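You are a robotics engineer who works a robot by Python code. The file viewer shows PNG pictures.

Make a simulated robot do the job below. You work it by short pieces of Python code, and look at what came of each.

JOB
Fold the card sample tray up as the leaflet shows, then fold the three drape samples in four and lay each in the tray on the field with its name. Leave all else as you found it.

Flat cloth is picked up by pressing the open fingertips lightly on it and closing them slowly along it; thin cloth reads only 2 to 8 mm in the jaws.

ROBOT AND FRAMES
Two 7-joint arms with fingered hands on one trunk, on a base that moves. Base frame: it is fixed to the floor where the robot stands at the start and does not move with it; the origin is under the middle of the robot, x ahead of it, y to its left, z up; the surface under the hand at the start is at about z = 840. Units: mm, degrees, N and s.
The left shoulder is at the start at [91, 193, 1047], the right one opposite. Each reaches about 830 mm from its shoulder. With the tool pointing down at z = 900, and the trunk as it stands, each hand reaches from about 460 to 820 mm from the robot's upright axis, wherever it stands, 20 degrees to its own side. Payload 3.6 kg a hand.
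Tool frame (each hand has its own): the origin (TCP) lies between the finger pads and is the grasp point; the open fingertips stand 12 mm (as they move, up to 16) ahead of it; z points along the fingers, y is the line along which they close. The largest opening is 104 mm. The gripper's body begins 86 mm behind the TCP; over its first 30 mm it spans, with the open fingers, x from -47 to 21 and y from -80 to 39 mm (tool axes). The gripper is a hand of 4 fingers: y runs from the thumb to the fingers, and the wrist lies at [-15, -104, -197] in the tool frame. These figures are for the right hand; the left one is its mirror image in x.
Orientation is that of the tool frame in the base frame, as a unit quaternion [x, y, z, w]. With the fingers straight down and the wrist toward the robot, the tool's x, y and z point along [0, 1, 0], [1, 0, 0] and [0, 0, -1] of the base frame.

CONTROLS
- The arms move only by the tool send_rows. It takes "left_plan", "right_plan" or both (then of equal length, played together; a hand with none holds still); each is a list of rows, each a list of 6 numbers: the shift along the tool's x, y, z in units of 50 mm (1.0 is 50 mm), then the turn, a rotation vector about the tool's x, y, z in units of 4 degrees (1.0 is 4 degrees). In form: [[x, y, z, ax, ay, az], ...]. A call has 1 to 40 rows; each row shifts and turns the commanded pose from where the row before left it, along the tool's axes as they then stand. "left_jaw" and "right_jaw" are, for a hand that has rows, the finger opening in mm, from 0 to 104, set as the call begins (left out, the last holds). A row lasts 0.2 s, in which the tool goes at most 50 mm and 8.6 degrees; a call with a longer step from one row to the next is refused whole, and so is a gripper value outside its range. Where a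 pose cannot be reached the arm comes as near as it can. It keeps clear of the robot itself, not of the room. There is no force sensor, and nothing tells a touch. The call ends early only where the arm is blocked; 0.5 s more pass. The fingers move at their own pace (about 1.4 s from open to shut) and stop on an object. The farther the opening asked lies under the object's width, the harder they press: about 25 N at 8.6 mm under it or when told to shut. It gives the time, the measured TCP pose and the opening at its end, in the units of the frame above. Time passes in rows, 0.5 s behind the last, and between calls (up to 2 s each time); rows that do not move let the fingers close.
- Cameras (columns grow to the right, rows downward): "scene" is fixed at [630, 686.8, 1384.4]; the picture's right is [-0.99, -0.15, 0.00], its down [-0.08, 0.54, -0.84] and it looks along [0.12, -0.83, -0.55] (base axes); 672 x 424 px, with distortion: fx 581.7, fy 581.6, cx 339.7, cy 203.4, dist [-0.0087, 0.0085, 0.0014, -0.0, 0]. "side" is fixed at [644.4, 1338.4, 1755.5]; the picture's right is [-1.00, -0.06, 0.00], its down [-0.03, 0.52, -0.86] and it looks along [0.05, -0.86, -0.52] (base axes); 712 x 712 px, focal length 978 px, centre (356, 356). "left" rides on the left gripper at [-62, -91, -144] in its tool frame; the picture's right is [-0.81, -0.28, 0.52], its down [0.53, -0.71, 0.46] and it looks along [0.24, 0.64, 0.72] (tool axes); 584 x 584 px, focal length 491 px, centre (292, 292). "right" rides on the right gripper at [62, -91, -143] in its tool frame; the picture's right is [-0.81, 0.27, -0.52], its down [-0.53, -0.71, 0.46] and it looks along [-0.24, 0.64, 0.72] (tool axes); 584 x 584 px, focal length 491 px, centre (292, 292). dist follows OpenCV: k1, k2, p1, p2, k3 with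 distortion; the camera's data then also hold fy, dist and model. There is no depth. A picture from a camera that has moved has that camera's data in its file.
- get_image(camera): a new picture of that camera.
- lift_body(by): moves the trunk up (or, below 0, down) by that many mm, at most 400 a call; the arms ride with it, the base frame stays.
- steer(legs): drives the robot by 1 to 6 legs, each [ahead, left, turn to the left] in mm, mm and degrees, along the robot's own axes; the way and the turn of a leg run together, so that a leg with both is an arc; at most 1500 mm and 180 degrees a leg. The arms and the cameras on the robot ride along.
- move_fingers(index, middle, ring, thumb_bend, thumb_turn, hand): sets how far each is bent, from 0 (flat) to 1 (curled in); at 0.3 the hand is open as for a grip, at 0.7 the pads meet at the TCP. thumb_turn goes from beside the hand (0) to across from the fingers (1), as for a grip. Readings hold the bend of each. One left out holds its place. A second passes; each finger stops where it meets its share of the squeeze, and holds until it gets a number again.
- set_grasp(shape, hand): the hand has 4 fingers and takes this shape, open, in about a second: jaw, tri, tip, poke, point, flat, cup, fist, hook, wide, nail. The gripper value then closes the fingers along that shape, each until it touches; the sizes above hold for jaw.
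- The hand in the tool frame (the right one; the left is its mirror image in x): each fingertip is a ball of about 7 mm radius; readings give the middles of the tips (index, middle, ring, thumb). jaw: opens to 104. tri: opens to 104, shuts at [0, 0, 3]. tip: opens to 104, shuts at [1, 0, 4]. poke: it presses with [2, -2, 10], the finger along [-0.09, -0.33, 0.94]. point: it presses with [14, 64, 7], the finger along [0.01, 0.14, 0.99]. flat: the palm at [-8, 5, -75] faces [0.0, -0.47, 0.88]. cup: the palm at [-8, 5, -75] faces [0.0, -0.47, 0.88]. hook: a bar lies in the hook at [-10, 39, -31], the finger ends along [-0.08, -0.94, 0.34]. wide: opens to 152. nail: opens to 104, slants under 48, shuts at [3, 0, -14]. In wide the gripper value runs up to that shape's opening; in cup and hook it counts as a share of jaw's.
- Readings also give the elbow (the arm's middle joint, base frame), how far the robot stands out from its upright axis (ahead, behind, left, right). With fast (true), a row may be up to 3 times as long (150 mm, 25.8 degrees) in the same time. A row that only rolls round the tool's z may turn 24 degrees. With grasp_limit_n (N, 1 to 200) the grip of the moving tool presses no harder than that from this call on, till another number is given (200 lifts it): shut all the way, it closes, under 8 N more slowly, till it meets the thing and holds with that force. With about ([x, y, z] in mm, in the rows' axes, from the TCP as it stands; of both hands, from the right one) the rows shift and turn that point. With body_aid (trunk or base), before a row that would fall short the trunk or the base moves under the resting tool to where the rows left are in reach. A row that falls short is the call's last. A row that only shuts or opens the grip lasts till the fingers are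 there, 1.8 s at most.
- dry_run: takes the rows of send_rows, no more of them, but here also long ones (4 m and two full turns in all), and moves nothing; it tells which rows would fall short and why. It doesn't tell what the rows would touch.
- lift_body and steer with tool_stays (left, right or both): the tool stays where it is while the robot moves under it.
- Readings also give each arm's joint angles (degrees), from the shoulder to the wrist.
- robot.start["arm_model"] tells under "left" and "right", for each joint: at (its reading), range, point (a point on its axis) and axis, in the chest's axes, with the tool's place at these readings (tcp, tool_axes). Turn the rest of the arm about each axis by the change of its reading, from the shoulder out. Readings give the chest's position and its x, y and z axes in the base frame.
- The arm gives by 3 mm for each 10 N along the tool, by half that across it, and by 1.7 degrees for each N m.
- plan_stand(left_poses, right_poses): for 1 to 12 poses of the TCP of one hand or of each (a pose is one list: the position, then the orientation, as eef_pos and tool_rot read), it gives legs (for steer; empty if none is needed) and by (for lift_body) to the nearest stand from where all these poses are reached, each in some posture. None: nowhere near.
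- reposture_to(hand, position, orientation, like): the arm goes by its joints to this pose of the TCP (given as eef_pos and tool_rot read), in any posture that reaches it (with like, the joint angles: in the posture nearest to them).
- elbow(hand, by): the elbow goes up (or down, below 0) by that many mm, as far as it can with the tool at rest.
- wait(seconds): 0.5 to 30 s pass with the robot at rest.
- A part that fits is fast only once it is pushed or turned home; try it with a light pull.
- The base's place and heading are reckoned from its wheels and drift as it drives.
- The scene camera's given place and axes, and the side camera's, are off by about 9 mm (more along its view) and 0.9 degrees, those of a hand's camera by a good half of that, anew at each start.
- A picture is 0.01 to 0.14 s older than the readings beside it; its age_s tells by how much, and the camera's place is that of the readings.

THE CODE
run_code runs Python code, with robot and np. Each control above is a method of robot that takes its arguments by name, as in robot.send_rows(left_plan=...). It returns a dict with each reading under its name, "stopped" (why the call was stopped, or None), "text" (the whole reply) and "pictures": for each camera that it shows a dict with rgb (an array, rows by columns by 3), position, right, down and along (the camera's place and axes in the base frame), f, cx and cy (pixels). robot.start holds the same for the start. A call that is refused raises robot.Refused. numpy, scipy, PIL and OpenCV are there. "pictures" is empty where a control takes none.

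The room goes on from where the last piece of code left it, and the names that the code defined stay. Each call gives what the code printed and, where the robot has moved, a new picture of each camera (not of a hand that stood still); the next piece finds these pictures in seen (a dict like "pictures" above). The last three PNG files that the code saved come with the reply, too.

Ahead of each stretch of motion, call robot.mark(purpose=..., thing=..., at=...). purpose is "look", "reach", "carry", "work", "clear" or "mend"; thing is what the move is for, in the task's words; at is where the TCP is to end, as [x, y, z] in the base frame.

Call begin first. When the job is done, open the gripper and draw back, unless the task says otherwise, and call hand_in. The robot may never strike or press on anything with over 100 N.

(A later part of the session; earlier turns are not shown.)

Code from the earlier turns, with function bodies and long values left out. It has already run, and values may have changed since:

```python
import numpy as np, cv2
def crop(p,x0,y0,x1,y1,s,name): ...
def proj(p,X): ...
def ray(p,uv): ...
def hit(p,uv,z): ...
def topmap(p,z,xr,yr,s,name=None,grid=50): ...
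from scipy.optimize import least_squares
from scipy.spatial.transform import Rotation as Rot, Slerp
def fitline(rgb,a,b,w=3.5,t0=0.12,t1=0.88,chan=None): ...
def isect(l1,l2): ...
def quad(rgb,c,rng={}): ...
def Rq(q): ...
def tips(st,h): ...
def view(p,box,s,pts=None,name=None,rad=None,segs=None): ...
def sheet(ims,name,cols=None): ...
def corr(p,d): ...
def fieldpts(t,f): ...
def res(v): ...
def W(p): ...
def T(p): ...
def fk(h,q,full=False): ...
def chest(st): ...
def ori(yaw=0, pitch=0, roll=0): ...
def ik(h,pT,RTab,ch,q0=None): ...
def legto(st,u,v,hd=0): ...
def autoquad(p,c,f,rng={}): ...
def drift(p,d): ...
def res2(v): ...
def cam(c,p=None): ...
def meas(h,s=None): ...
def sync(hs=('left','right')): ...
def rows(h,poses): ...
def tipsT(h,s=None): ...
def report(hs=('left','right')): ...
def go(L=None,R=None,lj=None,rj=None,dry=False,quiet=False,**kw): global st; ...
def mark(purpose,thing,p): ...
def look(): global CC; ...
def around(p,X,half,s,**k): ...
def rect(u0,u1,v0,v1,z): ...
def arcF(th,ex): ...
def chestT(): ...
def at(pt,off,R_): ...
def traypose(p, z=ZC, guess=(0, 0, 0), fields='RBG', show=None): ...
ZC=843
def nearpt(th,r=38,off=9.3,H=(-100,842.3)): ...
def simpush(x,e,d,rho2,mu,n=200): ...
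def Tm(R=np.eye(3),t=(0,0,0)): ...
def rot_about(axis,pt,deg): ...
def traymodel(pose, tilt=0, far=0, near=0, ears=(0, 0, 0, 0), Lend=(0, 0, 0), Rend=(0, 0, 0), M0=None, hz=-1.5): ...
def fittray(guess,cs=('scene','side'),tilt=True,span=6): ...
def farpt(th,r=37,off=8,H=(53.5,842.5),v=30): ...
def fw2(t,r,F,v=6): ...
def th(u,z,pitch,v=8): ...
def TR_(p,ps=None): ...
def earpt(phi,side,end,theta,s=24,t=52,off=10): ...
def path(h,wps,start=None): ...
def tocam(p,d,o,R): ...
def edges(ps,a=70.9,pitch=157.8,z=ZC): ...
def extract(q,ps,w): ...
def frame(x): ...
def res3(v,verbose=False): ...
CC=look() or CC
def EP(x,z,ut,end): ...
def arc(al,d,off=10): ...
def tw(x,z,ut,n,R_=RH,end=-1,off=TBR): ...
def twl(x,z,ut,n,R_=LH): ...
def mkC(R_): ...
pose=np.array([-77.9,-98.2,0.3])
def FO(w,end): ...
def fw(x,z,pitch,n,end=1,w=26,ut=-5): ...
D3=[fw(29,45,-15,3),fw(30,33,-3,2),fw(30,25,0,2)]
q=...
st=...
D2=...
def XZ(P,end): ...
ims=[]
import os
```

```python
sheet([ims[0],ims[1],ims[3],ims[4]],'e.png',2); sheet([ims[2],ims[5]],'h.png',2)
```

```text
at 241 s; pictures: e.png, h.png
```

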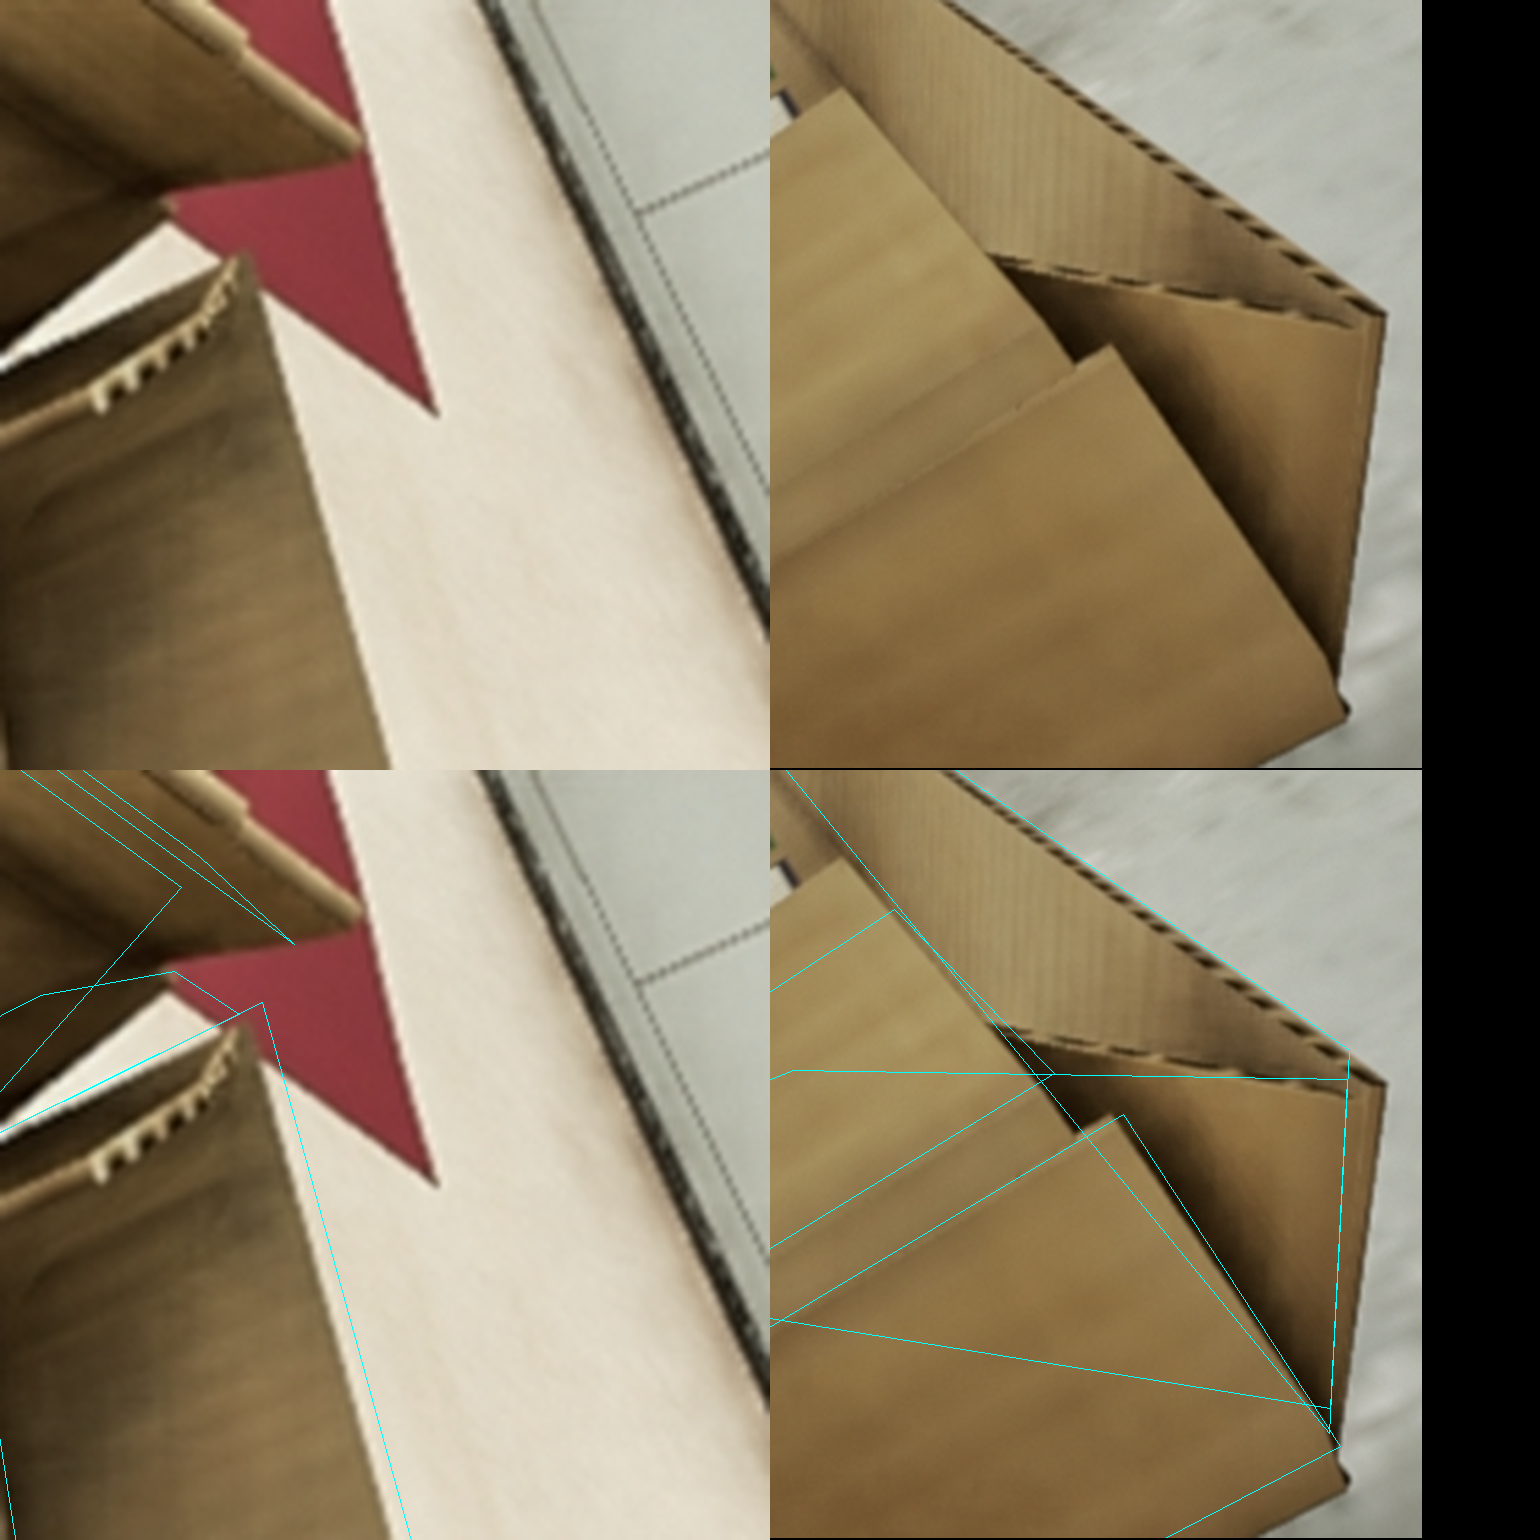

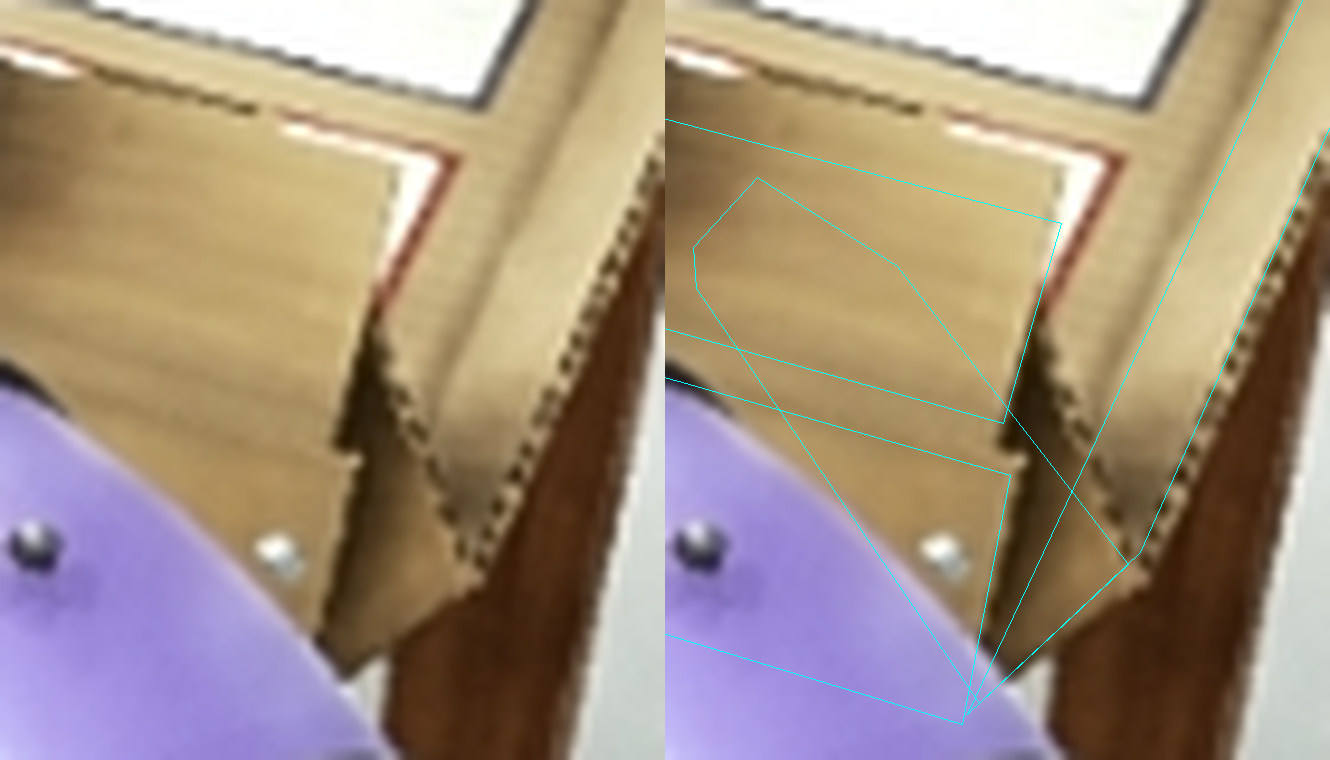

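```python
def chain(a,face=0):
    # 2D points (x inward, z): hinge1, hinge2, hinge3, tip, each panel offset outward by face
    P=[np.zeros(2)]; N=[]; s=0
    for L_,x in zip((44,7,40),a):
        s+=np.radians(x); P.append(P[-1]+L_*np.array([-np.cos(s),np.sin(s)])); N.append(np.array([-np.sin(s),-np.cos(s)]))
    return P,N
def earP(side,end,th,ph,s,t,off=0):
    return earpt(ph,side,end,th,s=s,t=t,off=off)
def px(box,s,x,y): return np.array([box[0]+x/s-0.5,box[1]+y/s-0.5])
bl,bs,br=(380,190),(460,205),(380,0)
def res(x):
    P,N=chain(x[:3]); o=[]
    def add(c,X,uv): o.extend(proj(CC[c],np.array([X]))[0]-uv)
    add('left',EP(*(P[1]+3*N[0]),-87,1),px(bl,3.2,1112-770,345))
    add('left',EP(*(P[3]+3*N[2]),-81,1),px(bl,3.2,845-770,90))
    add('left',EP(*(P[0]+3*N[0]),-87,1),px(bl,3.2,1350-770,715))
    add('scene',EP(*(P[1]+3*N[0]),-87,1),px(bs,9.5,360,460))
    add('scene',EP(*(P[3]+3*N[2]),-81,1),px(bs,9.5,398,165))
    add('right',EP(*(P[3]+1.5*N[2]),81,1),px(br,5.5,365,145))
    add('right',EP(*(P[1]+1*N[0]),87,1),px(br,5.5,168,222))
    return np.array(o)
s=least_squares(res,[100,30,30]); print(s.x.round(1),res(s.x).round(1))
P,N=chain(s.x); print(np.round(P,1)); tp=XZ(tipsT('left'),1)
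print('finger off, d',[( round(float((t[:2]-P[2])@N[2]),1),round(float((t[:2]-P[2])@(P[3]-P[2])/40),1)) for t in tp[:3]],'thumb off',(tp[3,:2]-P[0])@N[0])
ims=[]
for fe,ne in ((150,130),(165,140)):
    M=traymodel(pose,0,62,58,(fe,ne,62,62),Lend=tuple(s.x),hz=0); segs=[M[k] for k in ('near','far','farear1','nearear1','Lout','Lin')]
    for c,box,k in (('right',(360,0,500,140),4),('left',(380,190,584,430),2.5),('scene',(460,205,530,285),7.5)):
        ims.append(view(CC[c],box,k,segs=segs))
sheet(ims,'e.png',3)
```

```text
[114.3 -37.2  75.8] [-4.7 -7.6  2.5 -3.5 -0.6 -9.8  0.4 -1.4  1.4  0.1 -3.1 -0.2  1.7 -4.4]
[[ 0.   0. ]
 [18.1 40.1]
 [16.6 46.9]
 [52.2 65.1]]
finger off, d [(7.2, 17.6), (7.5, 16.3), (12.2, 15.1)] thumb off 24.36399210599534
at 241 s; pictures: e.png
```

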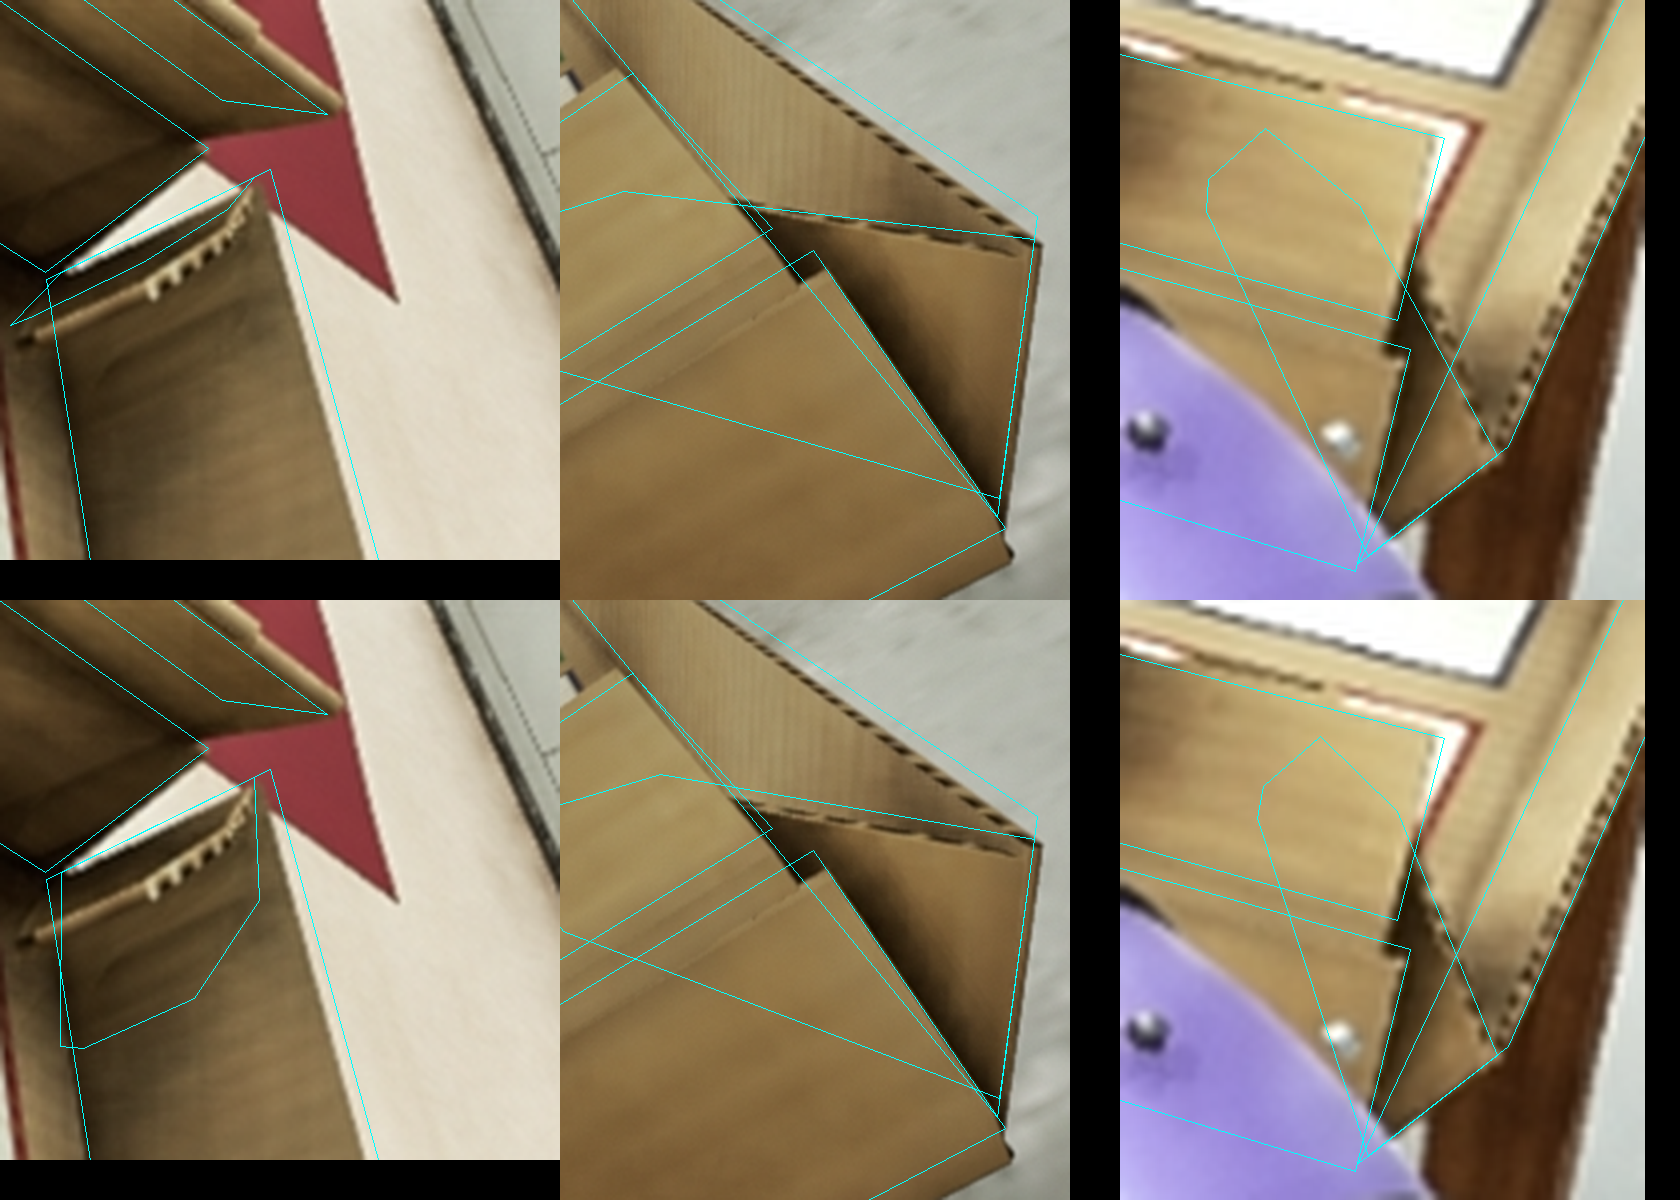

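```python
mark('mend','card sample tray: move the fingers to the edge of the left inner wall',fw(6,81,-44,2,w=34)[0])
E1=[fw(20,71,-37,2,w=34),fw(6,81,-44,2,w=34)]
go(L=E1,lj=34)
print(XZ(tipsT('left'),1))
look()
ims=[]
for c,box,s in (('scene',(400,170,540,310),5),('side',(400,330,530,450),6),('left',(0,0,584,584),1.3),('right',(284,0,584,260),2.7)):
    ims.append(view(CC[c],box,s))
sheet(ims,'e.png',2)
```

```text
t 244.0 stopped None
left pos [-84.7 162.7 910.6] err [-0.4 -0.1  0.4] rot err [ 0.  -0.7 -0.1] open 34.8 q [82.6, 59.5, -41.9, 90.9, 146.5, -70.6, -77.4]
   tips [[-90.8, 141.4, 925.9], [-74.2, 142.6, 924.1], [-56.4, 144.8, 927.7], [-84.3, 178.3, 891.1]] tool [[-6.0, 26.0, 3.7], [10.6, 23.8, 4.3], [28.4, 24.6, 0.4], [0.2, -24.8, 3.2]]
>> left joints allow a turn about the tool's z of: [120.0, -60.0]
[[  7.4  82.9 -11.7]
 [  6.2  81.1   5. ]
 [  4.1  84.7  22.7]
 [-29.5  48.1  -5. ]]
at 247 s; pictures: scene, left, side, e.png
```

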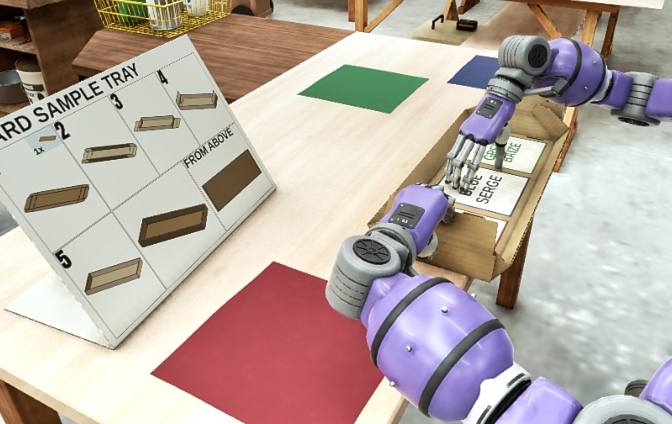

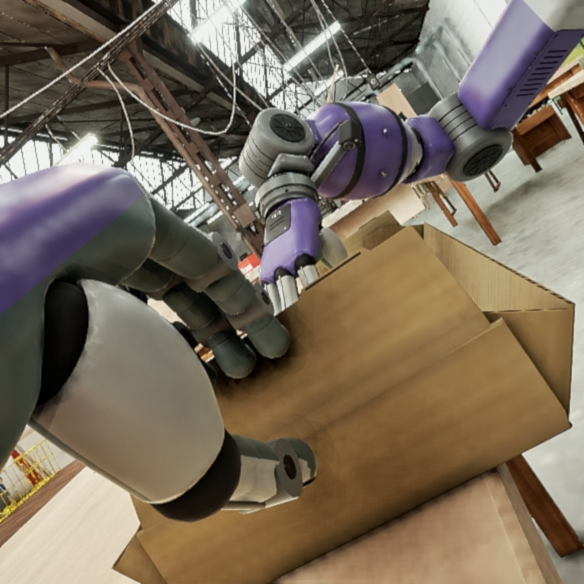

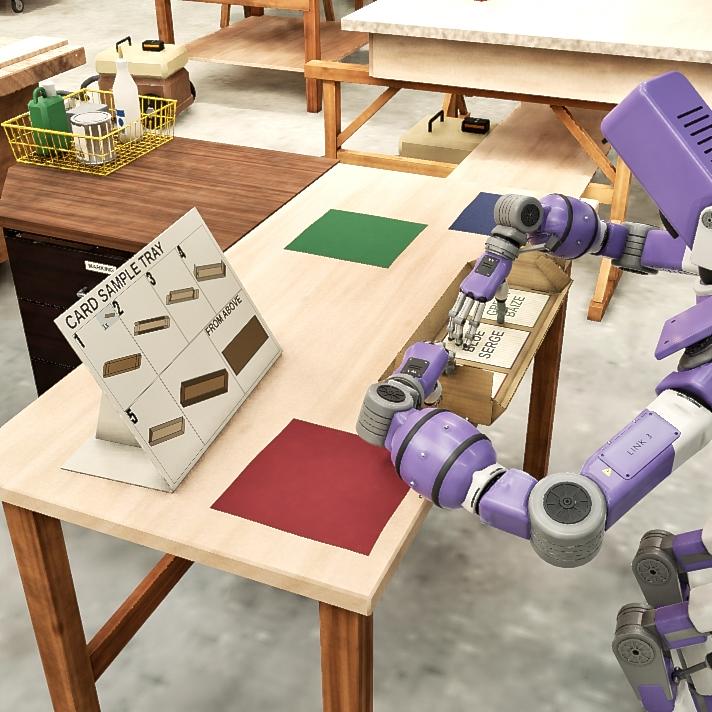

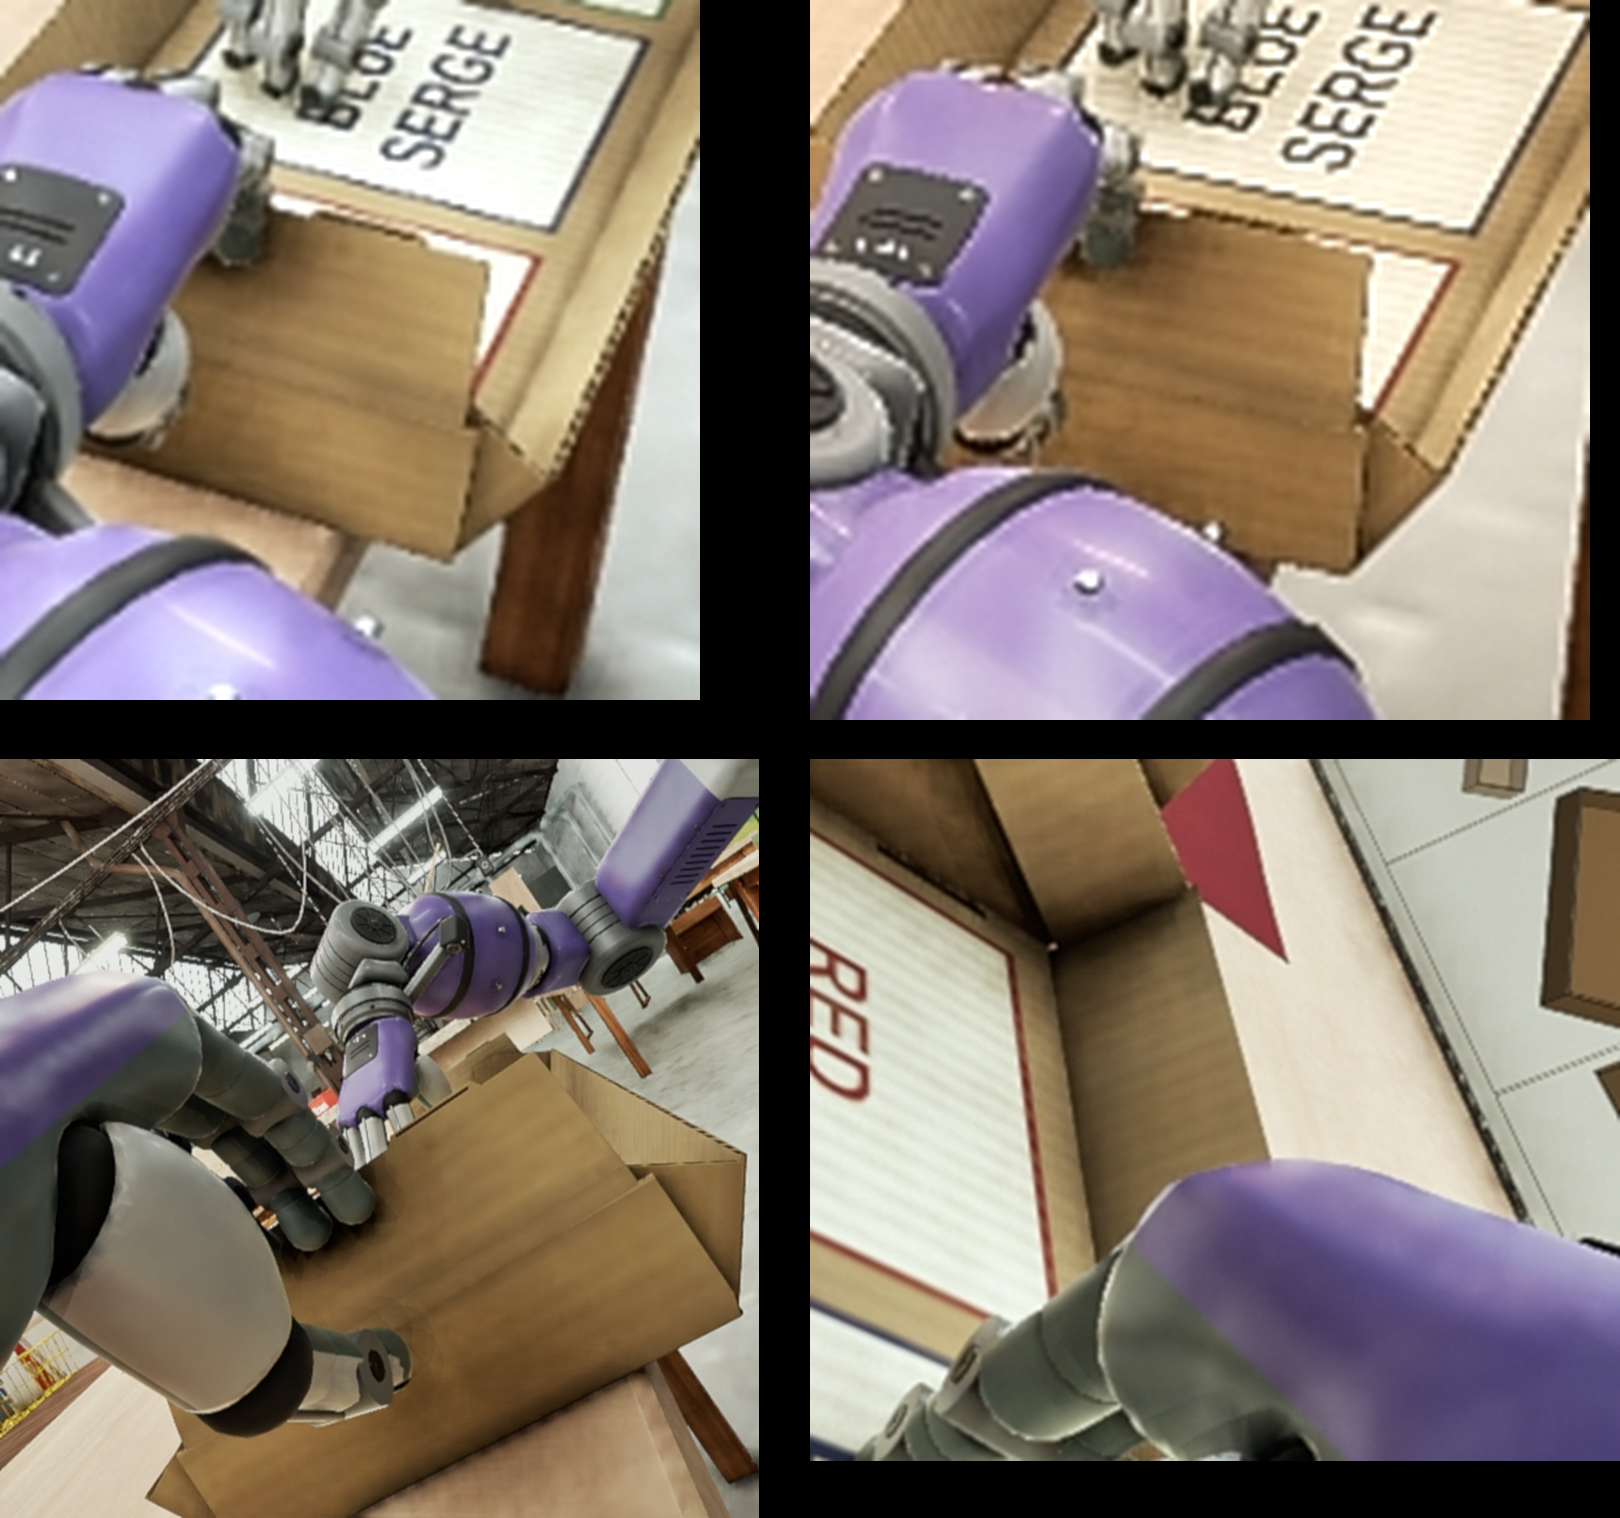

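```python
def fitflap(obs,end=1,x0=(95,10,10),base=None):
    # obs: list of (cam, which(1,2,3), side, pixel, face)
    def res(x):
        P,N=chain(x[:3]); o=[]
        for c,k,sd,uv,face in obs:
            X=EP(*(P[k]+face*N[max(k-1,0)]),sd*(87,87,84,81)[k],end)
            r=proj(CC[c],np.array([X]))[0]-uv
            if base and c in base: r=r-base[c]
            o.extend(r*np.linalg.norm(X-CC[c]['position'])/CC[c]['f'])
        o.append(0.08*(x[1]-x[2]))
        return np.array(o)
    s=least_squares(res,x0); P,N=chain(s.x); print('angles',s.x.round(1),'res',res(s.x).round(1)); print(np.round(P,1).tolist())
    tp=XZ(tipsT('left' if end==1 else 'right'),end)
    print('finger off, d',[( round(float((t[:2]-P[2])@N[2]),1),round(float((t[:2]-P[2])@(P[3]-P[2])/40),1)) for t in tp[:3]],'thumb off',round(float((tp[3,:2]-P[0])@N[0]),1))
    return s.x
b0=proj(CC['left'],np.array([EP(-3,0,-87,1)]))[0]-px((0,0),1.3,742,553); print(b0)
b1=proj(CC['scene'],np.array([EP(-3,0,-87,1)]))[0]-px((400,170),5,455,556); print(b1)
obs=[('left',1,-1,px((0,0),1.3,652,416),3),('left',3,-1,px((0,0),1.3,535,293),3),('scene',1,-1,px((400,170),5,477,428),3),('scene',3,-1,px((400,170),5,488,262),3),('side',1,-1,px((400,330),6,1368-810,425),3),('side',3,-1,px((400,330),6,1370-810,257),3)]
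x=fitflap(obs,base={'left':b0})
```

```text
[ 0.08829135 -6.88662136]
[-0.21756926  1.24466871]
angles [95.4  4.9  5.8] res [-1.3 -0.4 -1.8 -2.6  0.6  0.6  1.3  0.5 -0.1  1.4  0.1 -0.7 -0.1]
[[0.0, 0.0], [4.2, 43.8], [5.4, 50.7], [16.6, 89.1]]
finger off, d [(7.1, 31.5), (7.7, 29.4), (10.7, 32.3)] thumb off 33.9
at 247 s; pictures: none, as the robot has not moved
```

```python
mark('work','card sample tray: roll the left inner wall over',fw(29,34,-8,2,w=34)[0])
E2=[fw(1,85,-44,1,w=34),fw(7,82,-45,1,w=34),fw(14.5,77,-45,1,w=34),fw(20.5,70.5,-43,1,w=34),fw(25.5,63,-39,1,w=34),fw(28,55.5,-34,1,w=34)]
go(L=E2)
print(XZ(tipsT('left'),1))
look()
ims=[]
for c,box,s in (('scene',(400,170,540,310),5),('side',(400,330,530,450),6),('left',(0,0,584,584),1.3),('right',(284,0,584,260),2.7)):
    ims.append(view(CC[c],box,s))
sheet(ims,'e.png',2)
```

```text
t 250.2 stopped None
left pos [-85.2 142.  891.6] err [-1.  -0.9  3.2] rot err [-0.5 -0.7  0.1] open 35.6 q [87.5, 58.8, -47.6, 95.2, 136.7, -67.0, -70.5]
   tips [[-91.0, 119.2, 902.6], [-74.5, 118.7, 902.3], [-56.8, 121.7, 905.5], [-84.9, 160.6, 874.9]] tool [[-5.9, 25.0, 3.8], [10.6, 25.3, 4.5], [28.4, 24.6, 0.4], [0.2, -24.8, 3.2]]
>> left joints allow a turn about the tool's z of: [130.0, -50.0]
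[[ 29.5  59.6 -12. ]
 [ 30.1  59.3   4.5]
 [ 27.2  62.5  22.3]
 [-11.9  31.9  -5.7]]
at 253 s; pictures: scene, left, side, e.png
```

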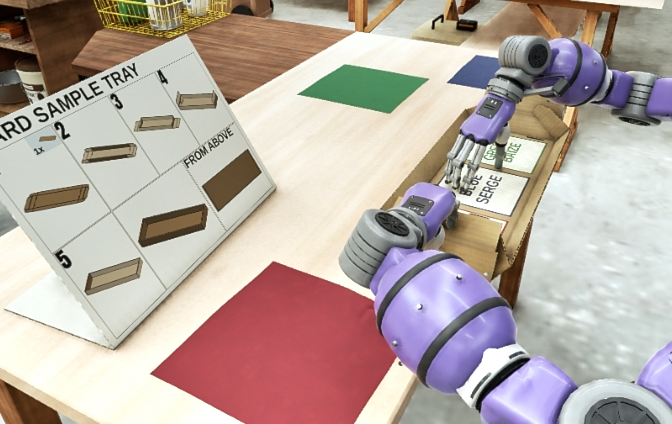

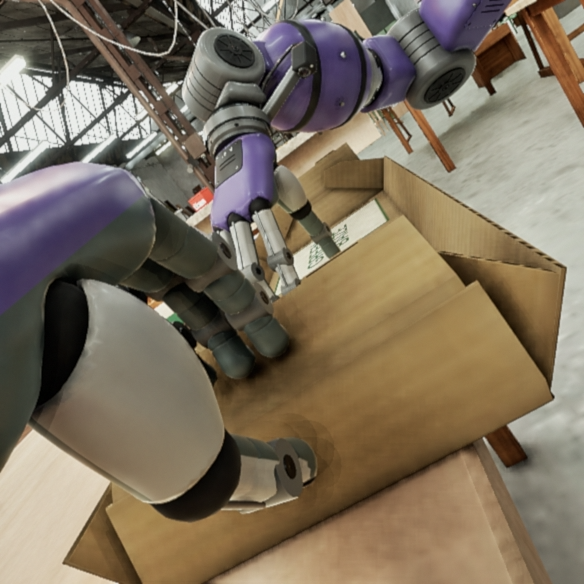

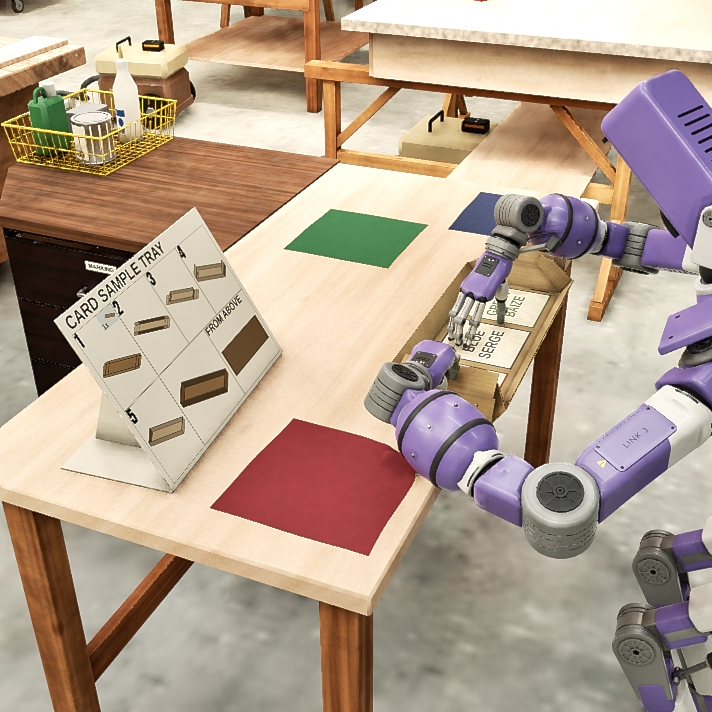

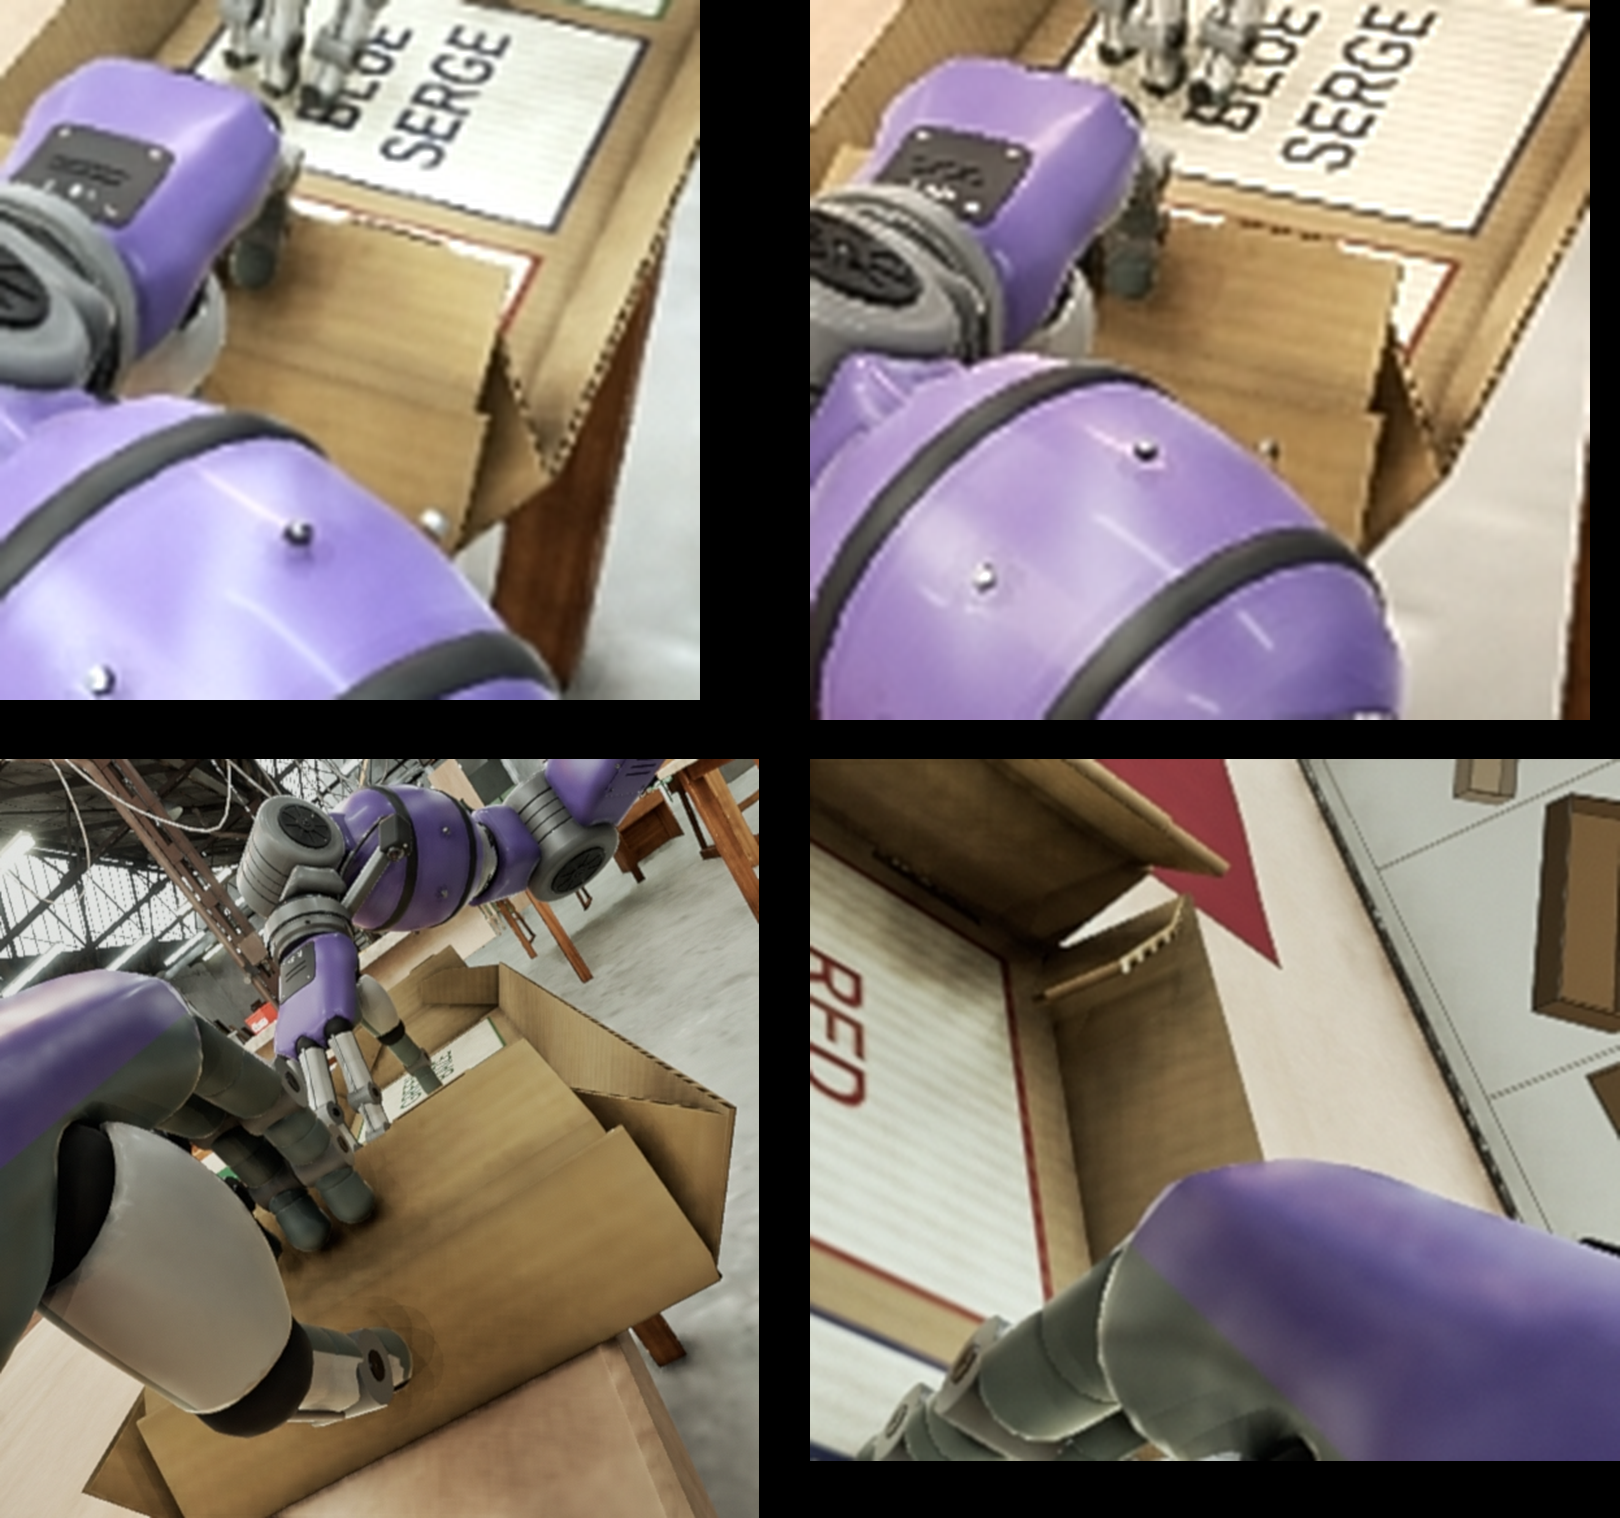

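```python
F1=[fw(20,71,-40,2,w=34),fw(0,84,-44,2,w=34),fw(-22,84,-43,2,w=34),fw(-43,77,-40,2,w=34)]
RJ=np.array([-3,59.5,3.3])     # between index and middle tips, open jaw
RW=ori(15,10)
def rf(ut,vt,z,n,R_=RW): return (at(TR_((ut,vt,z)),RJ,R_),R_,n)
G1=[((-70,-125,854),ori(72,0),2),((-74,-122,885),ori(64,1),2),rf(-6,30,48,6),rf(-6,30,12,2),rf(-6,30,5,1),rf(-6,30,-4.5,3)]
print([ (w[0].round(), XZ(w[0]+w[1]@np.array([0,-60,2.]),1)) for w in G1])
r1=go(L=F1,dry=True); r=go(R=G1,dry=True)
q=np.array(st['right_joint angles'])
for w in G1:
    q,e,m=ik('right',w[0],w[1],chestT(),q); print(w[0].round(),q.round(),round(e,1),round(m))
```

```text
Traceback (most recent call last):
  File "code101", line 7, in <module>
    print([ (w[0].round(), XZ(w[0]+w[1]@np.array([0,-60,2.]),1)) for w in G1])
             ^^^^^^^^^^
AttributeError: 'tuple' object has no attribute 'round'. Did you mean: 'count'?
at 253 s; pictures: none, as the robot has not moved
```

```python
print([ (w[0].round(), XZ(w[0]+w[1]@np.array([0,-60,2.]),1)) for w in G1[2:]])
r1=go(L=F1,dry=True); r=go(R=G1,dry=True)
q=np.array(st['right_joint angles'])
for w in G1:
    q,e,m=ik('right',w[0],w[1],chestT(),q); print(np.round(w[0]),q.round(),round(e,1),round(m))
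```

```text
[(array([-141.,  -80.,  905.]), array([[ 243.9,   70. , -120.4]])), (array([-141.,  -80.,  869.]), array([[ 243.9,   34. , -120.4]])), (array([-141.,  -80.,  862.]), array([[ 243.9,   27. , -120.4]])), (array([-141.,  -80.,  852.]), array([[ 243.9,   17.5, -120.4]]))]
left rows 8 max step [12.2  3. ]
every row is in reach
left fingertips at the last pose, as now bent (base frame): [[601.0, 52.0, 920.0], [617.0, 46.0, 920.0], [634.0, 43.0, 923.0], [620.0, 86.0, 889.0]]
right rows 16 max step [20.4  8.3]
every row is in reach
right fingertips at the last pose, as now bent (base frame): [[521.0, -185.0, 839.0], [519.0, -202.0, 837.0], [520.0, -219.0, 842.0], [407.0, -181.0, 861.0]]
[ -70 -125  854] [105.  52. -63. 106.  96. -69. -24.] 0.0 38
[ -74 -122  885] [110.  53. -64. 110.  93. -71. -11.] 0.0 34
[-141.  -80.  905.] [131.  46. -82. 129.  76. -87.  68.] 0.0 15
[-141.  -80.  869.] [126.  46. -84. 131.  70. -85.  69.] 0.0 13
[-141.  -80.  862.] [125.  46. -84. 131.  68. -85.  70.] 0.0 13
[-141.  -80.  852.] [124.  46. -85. 131.  67. -84.  70.] 0.0 13
at 256 s; pictures: scene, side
```

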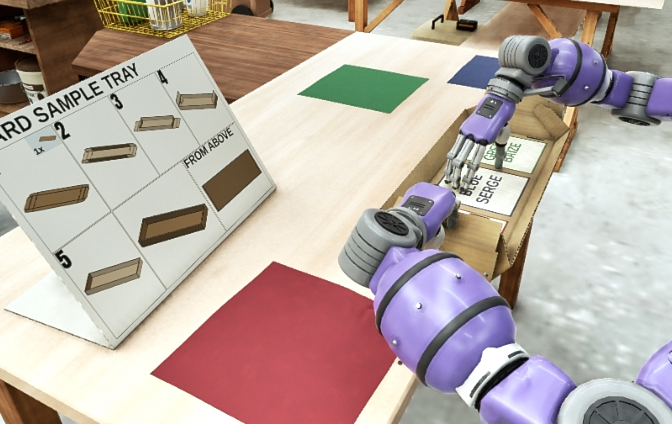

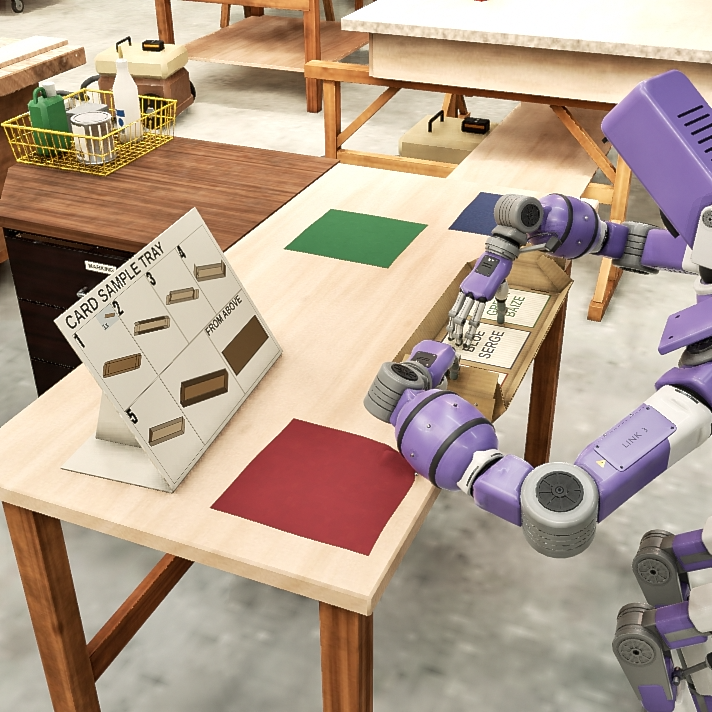

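```python
G1=[((-70,-125,854),ori(72,0),2),((-76,-122,888),ori(64,1),2),rf(-14,30,48,6),rf(-14,30,12,2),rf(-14,30,5,1),rf(-14,30,-4.5,3)]
mark('mend','card sample tray: ease off the left flap',F1[-1][0])
go(L=F1,quiet=True)
mark('reach','card sample tray: hold the floor and the near long wall',G1[-1][0])
go(R=G1,rj=104)
print(XZ(tipsT('right'),1))
look()
print(fittray(pose,cs=['scene','side'],tilt=False,span=6))
ims=[]
for c,box,s in (('scene',(400,130,580,310),4),('side',(420,290,600,450),4.5),('left',(0,0,584,584),1.3),('right',(0,0,584,584),1.3)):
    ims.append(view(CC[c],box,s))
sheet(ims,'e.png',2)
```

```text
t 263.7 stopped None
right pos [-146.6  -79.6  861.9] err [2.3 0.8 9.8] rot err [ 0.3 -3.1 -0.2] open 102.1 q [106.5, 42.8, -64.2, 134.6, 59.7, -98.4, 66.2]
   tips [[-91.6, -58.8, 852.5], [-88.5, -76.7, 851.8], [-81.2, -90.6, 854.8], [-202.8, -94.5, 866.4]] tool [[6.1, 59.2, 2.2], [-12.0, 57.7, 3.2], [-27.3, 60.8, -0.1], [-0.1, -58.3, 2.6]]
>> right joints allow a turn about the tool's z of: [140.0, -230.0]
[[ 207.5    9.5  -13.5]
 [ 225.5    8.8  -10.5]
 [ 239.4   11.8   -3.3]
 [ 242.7   23.4 -124.9]]
(array([-77.62, -97.9 ,   0.32]), np.float64(-22.9))
at 264 s; pictures: scene, right, left, side, e.png
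```

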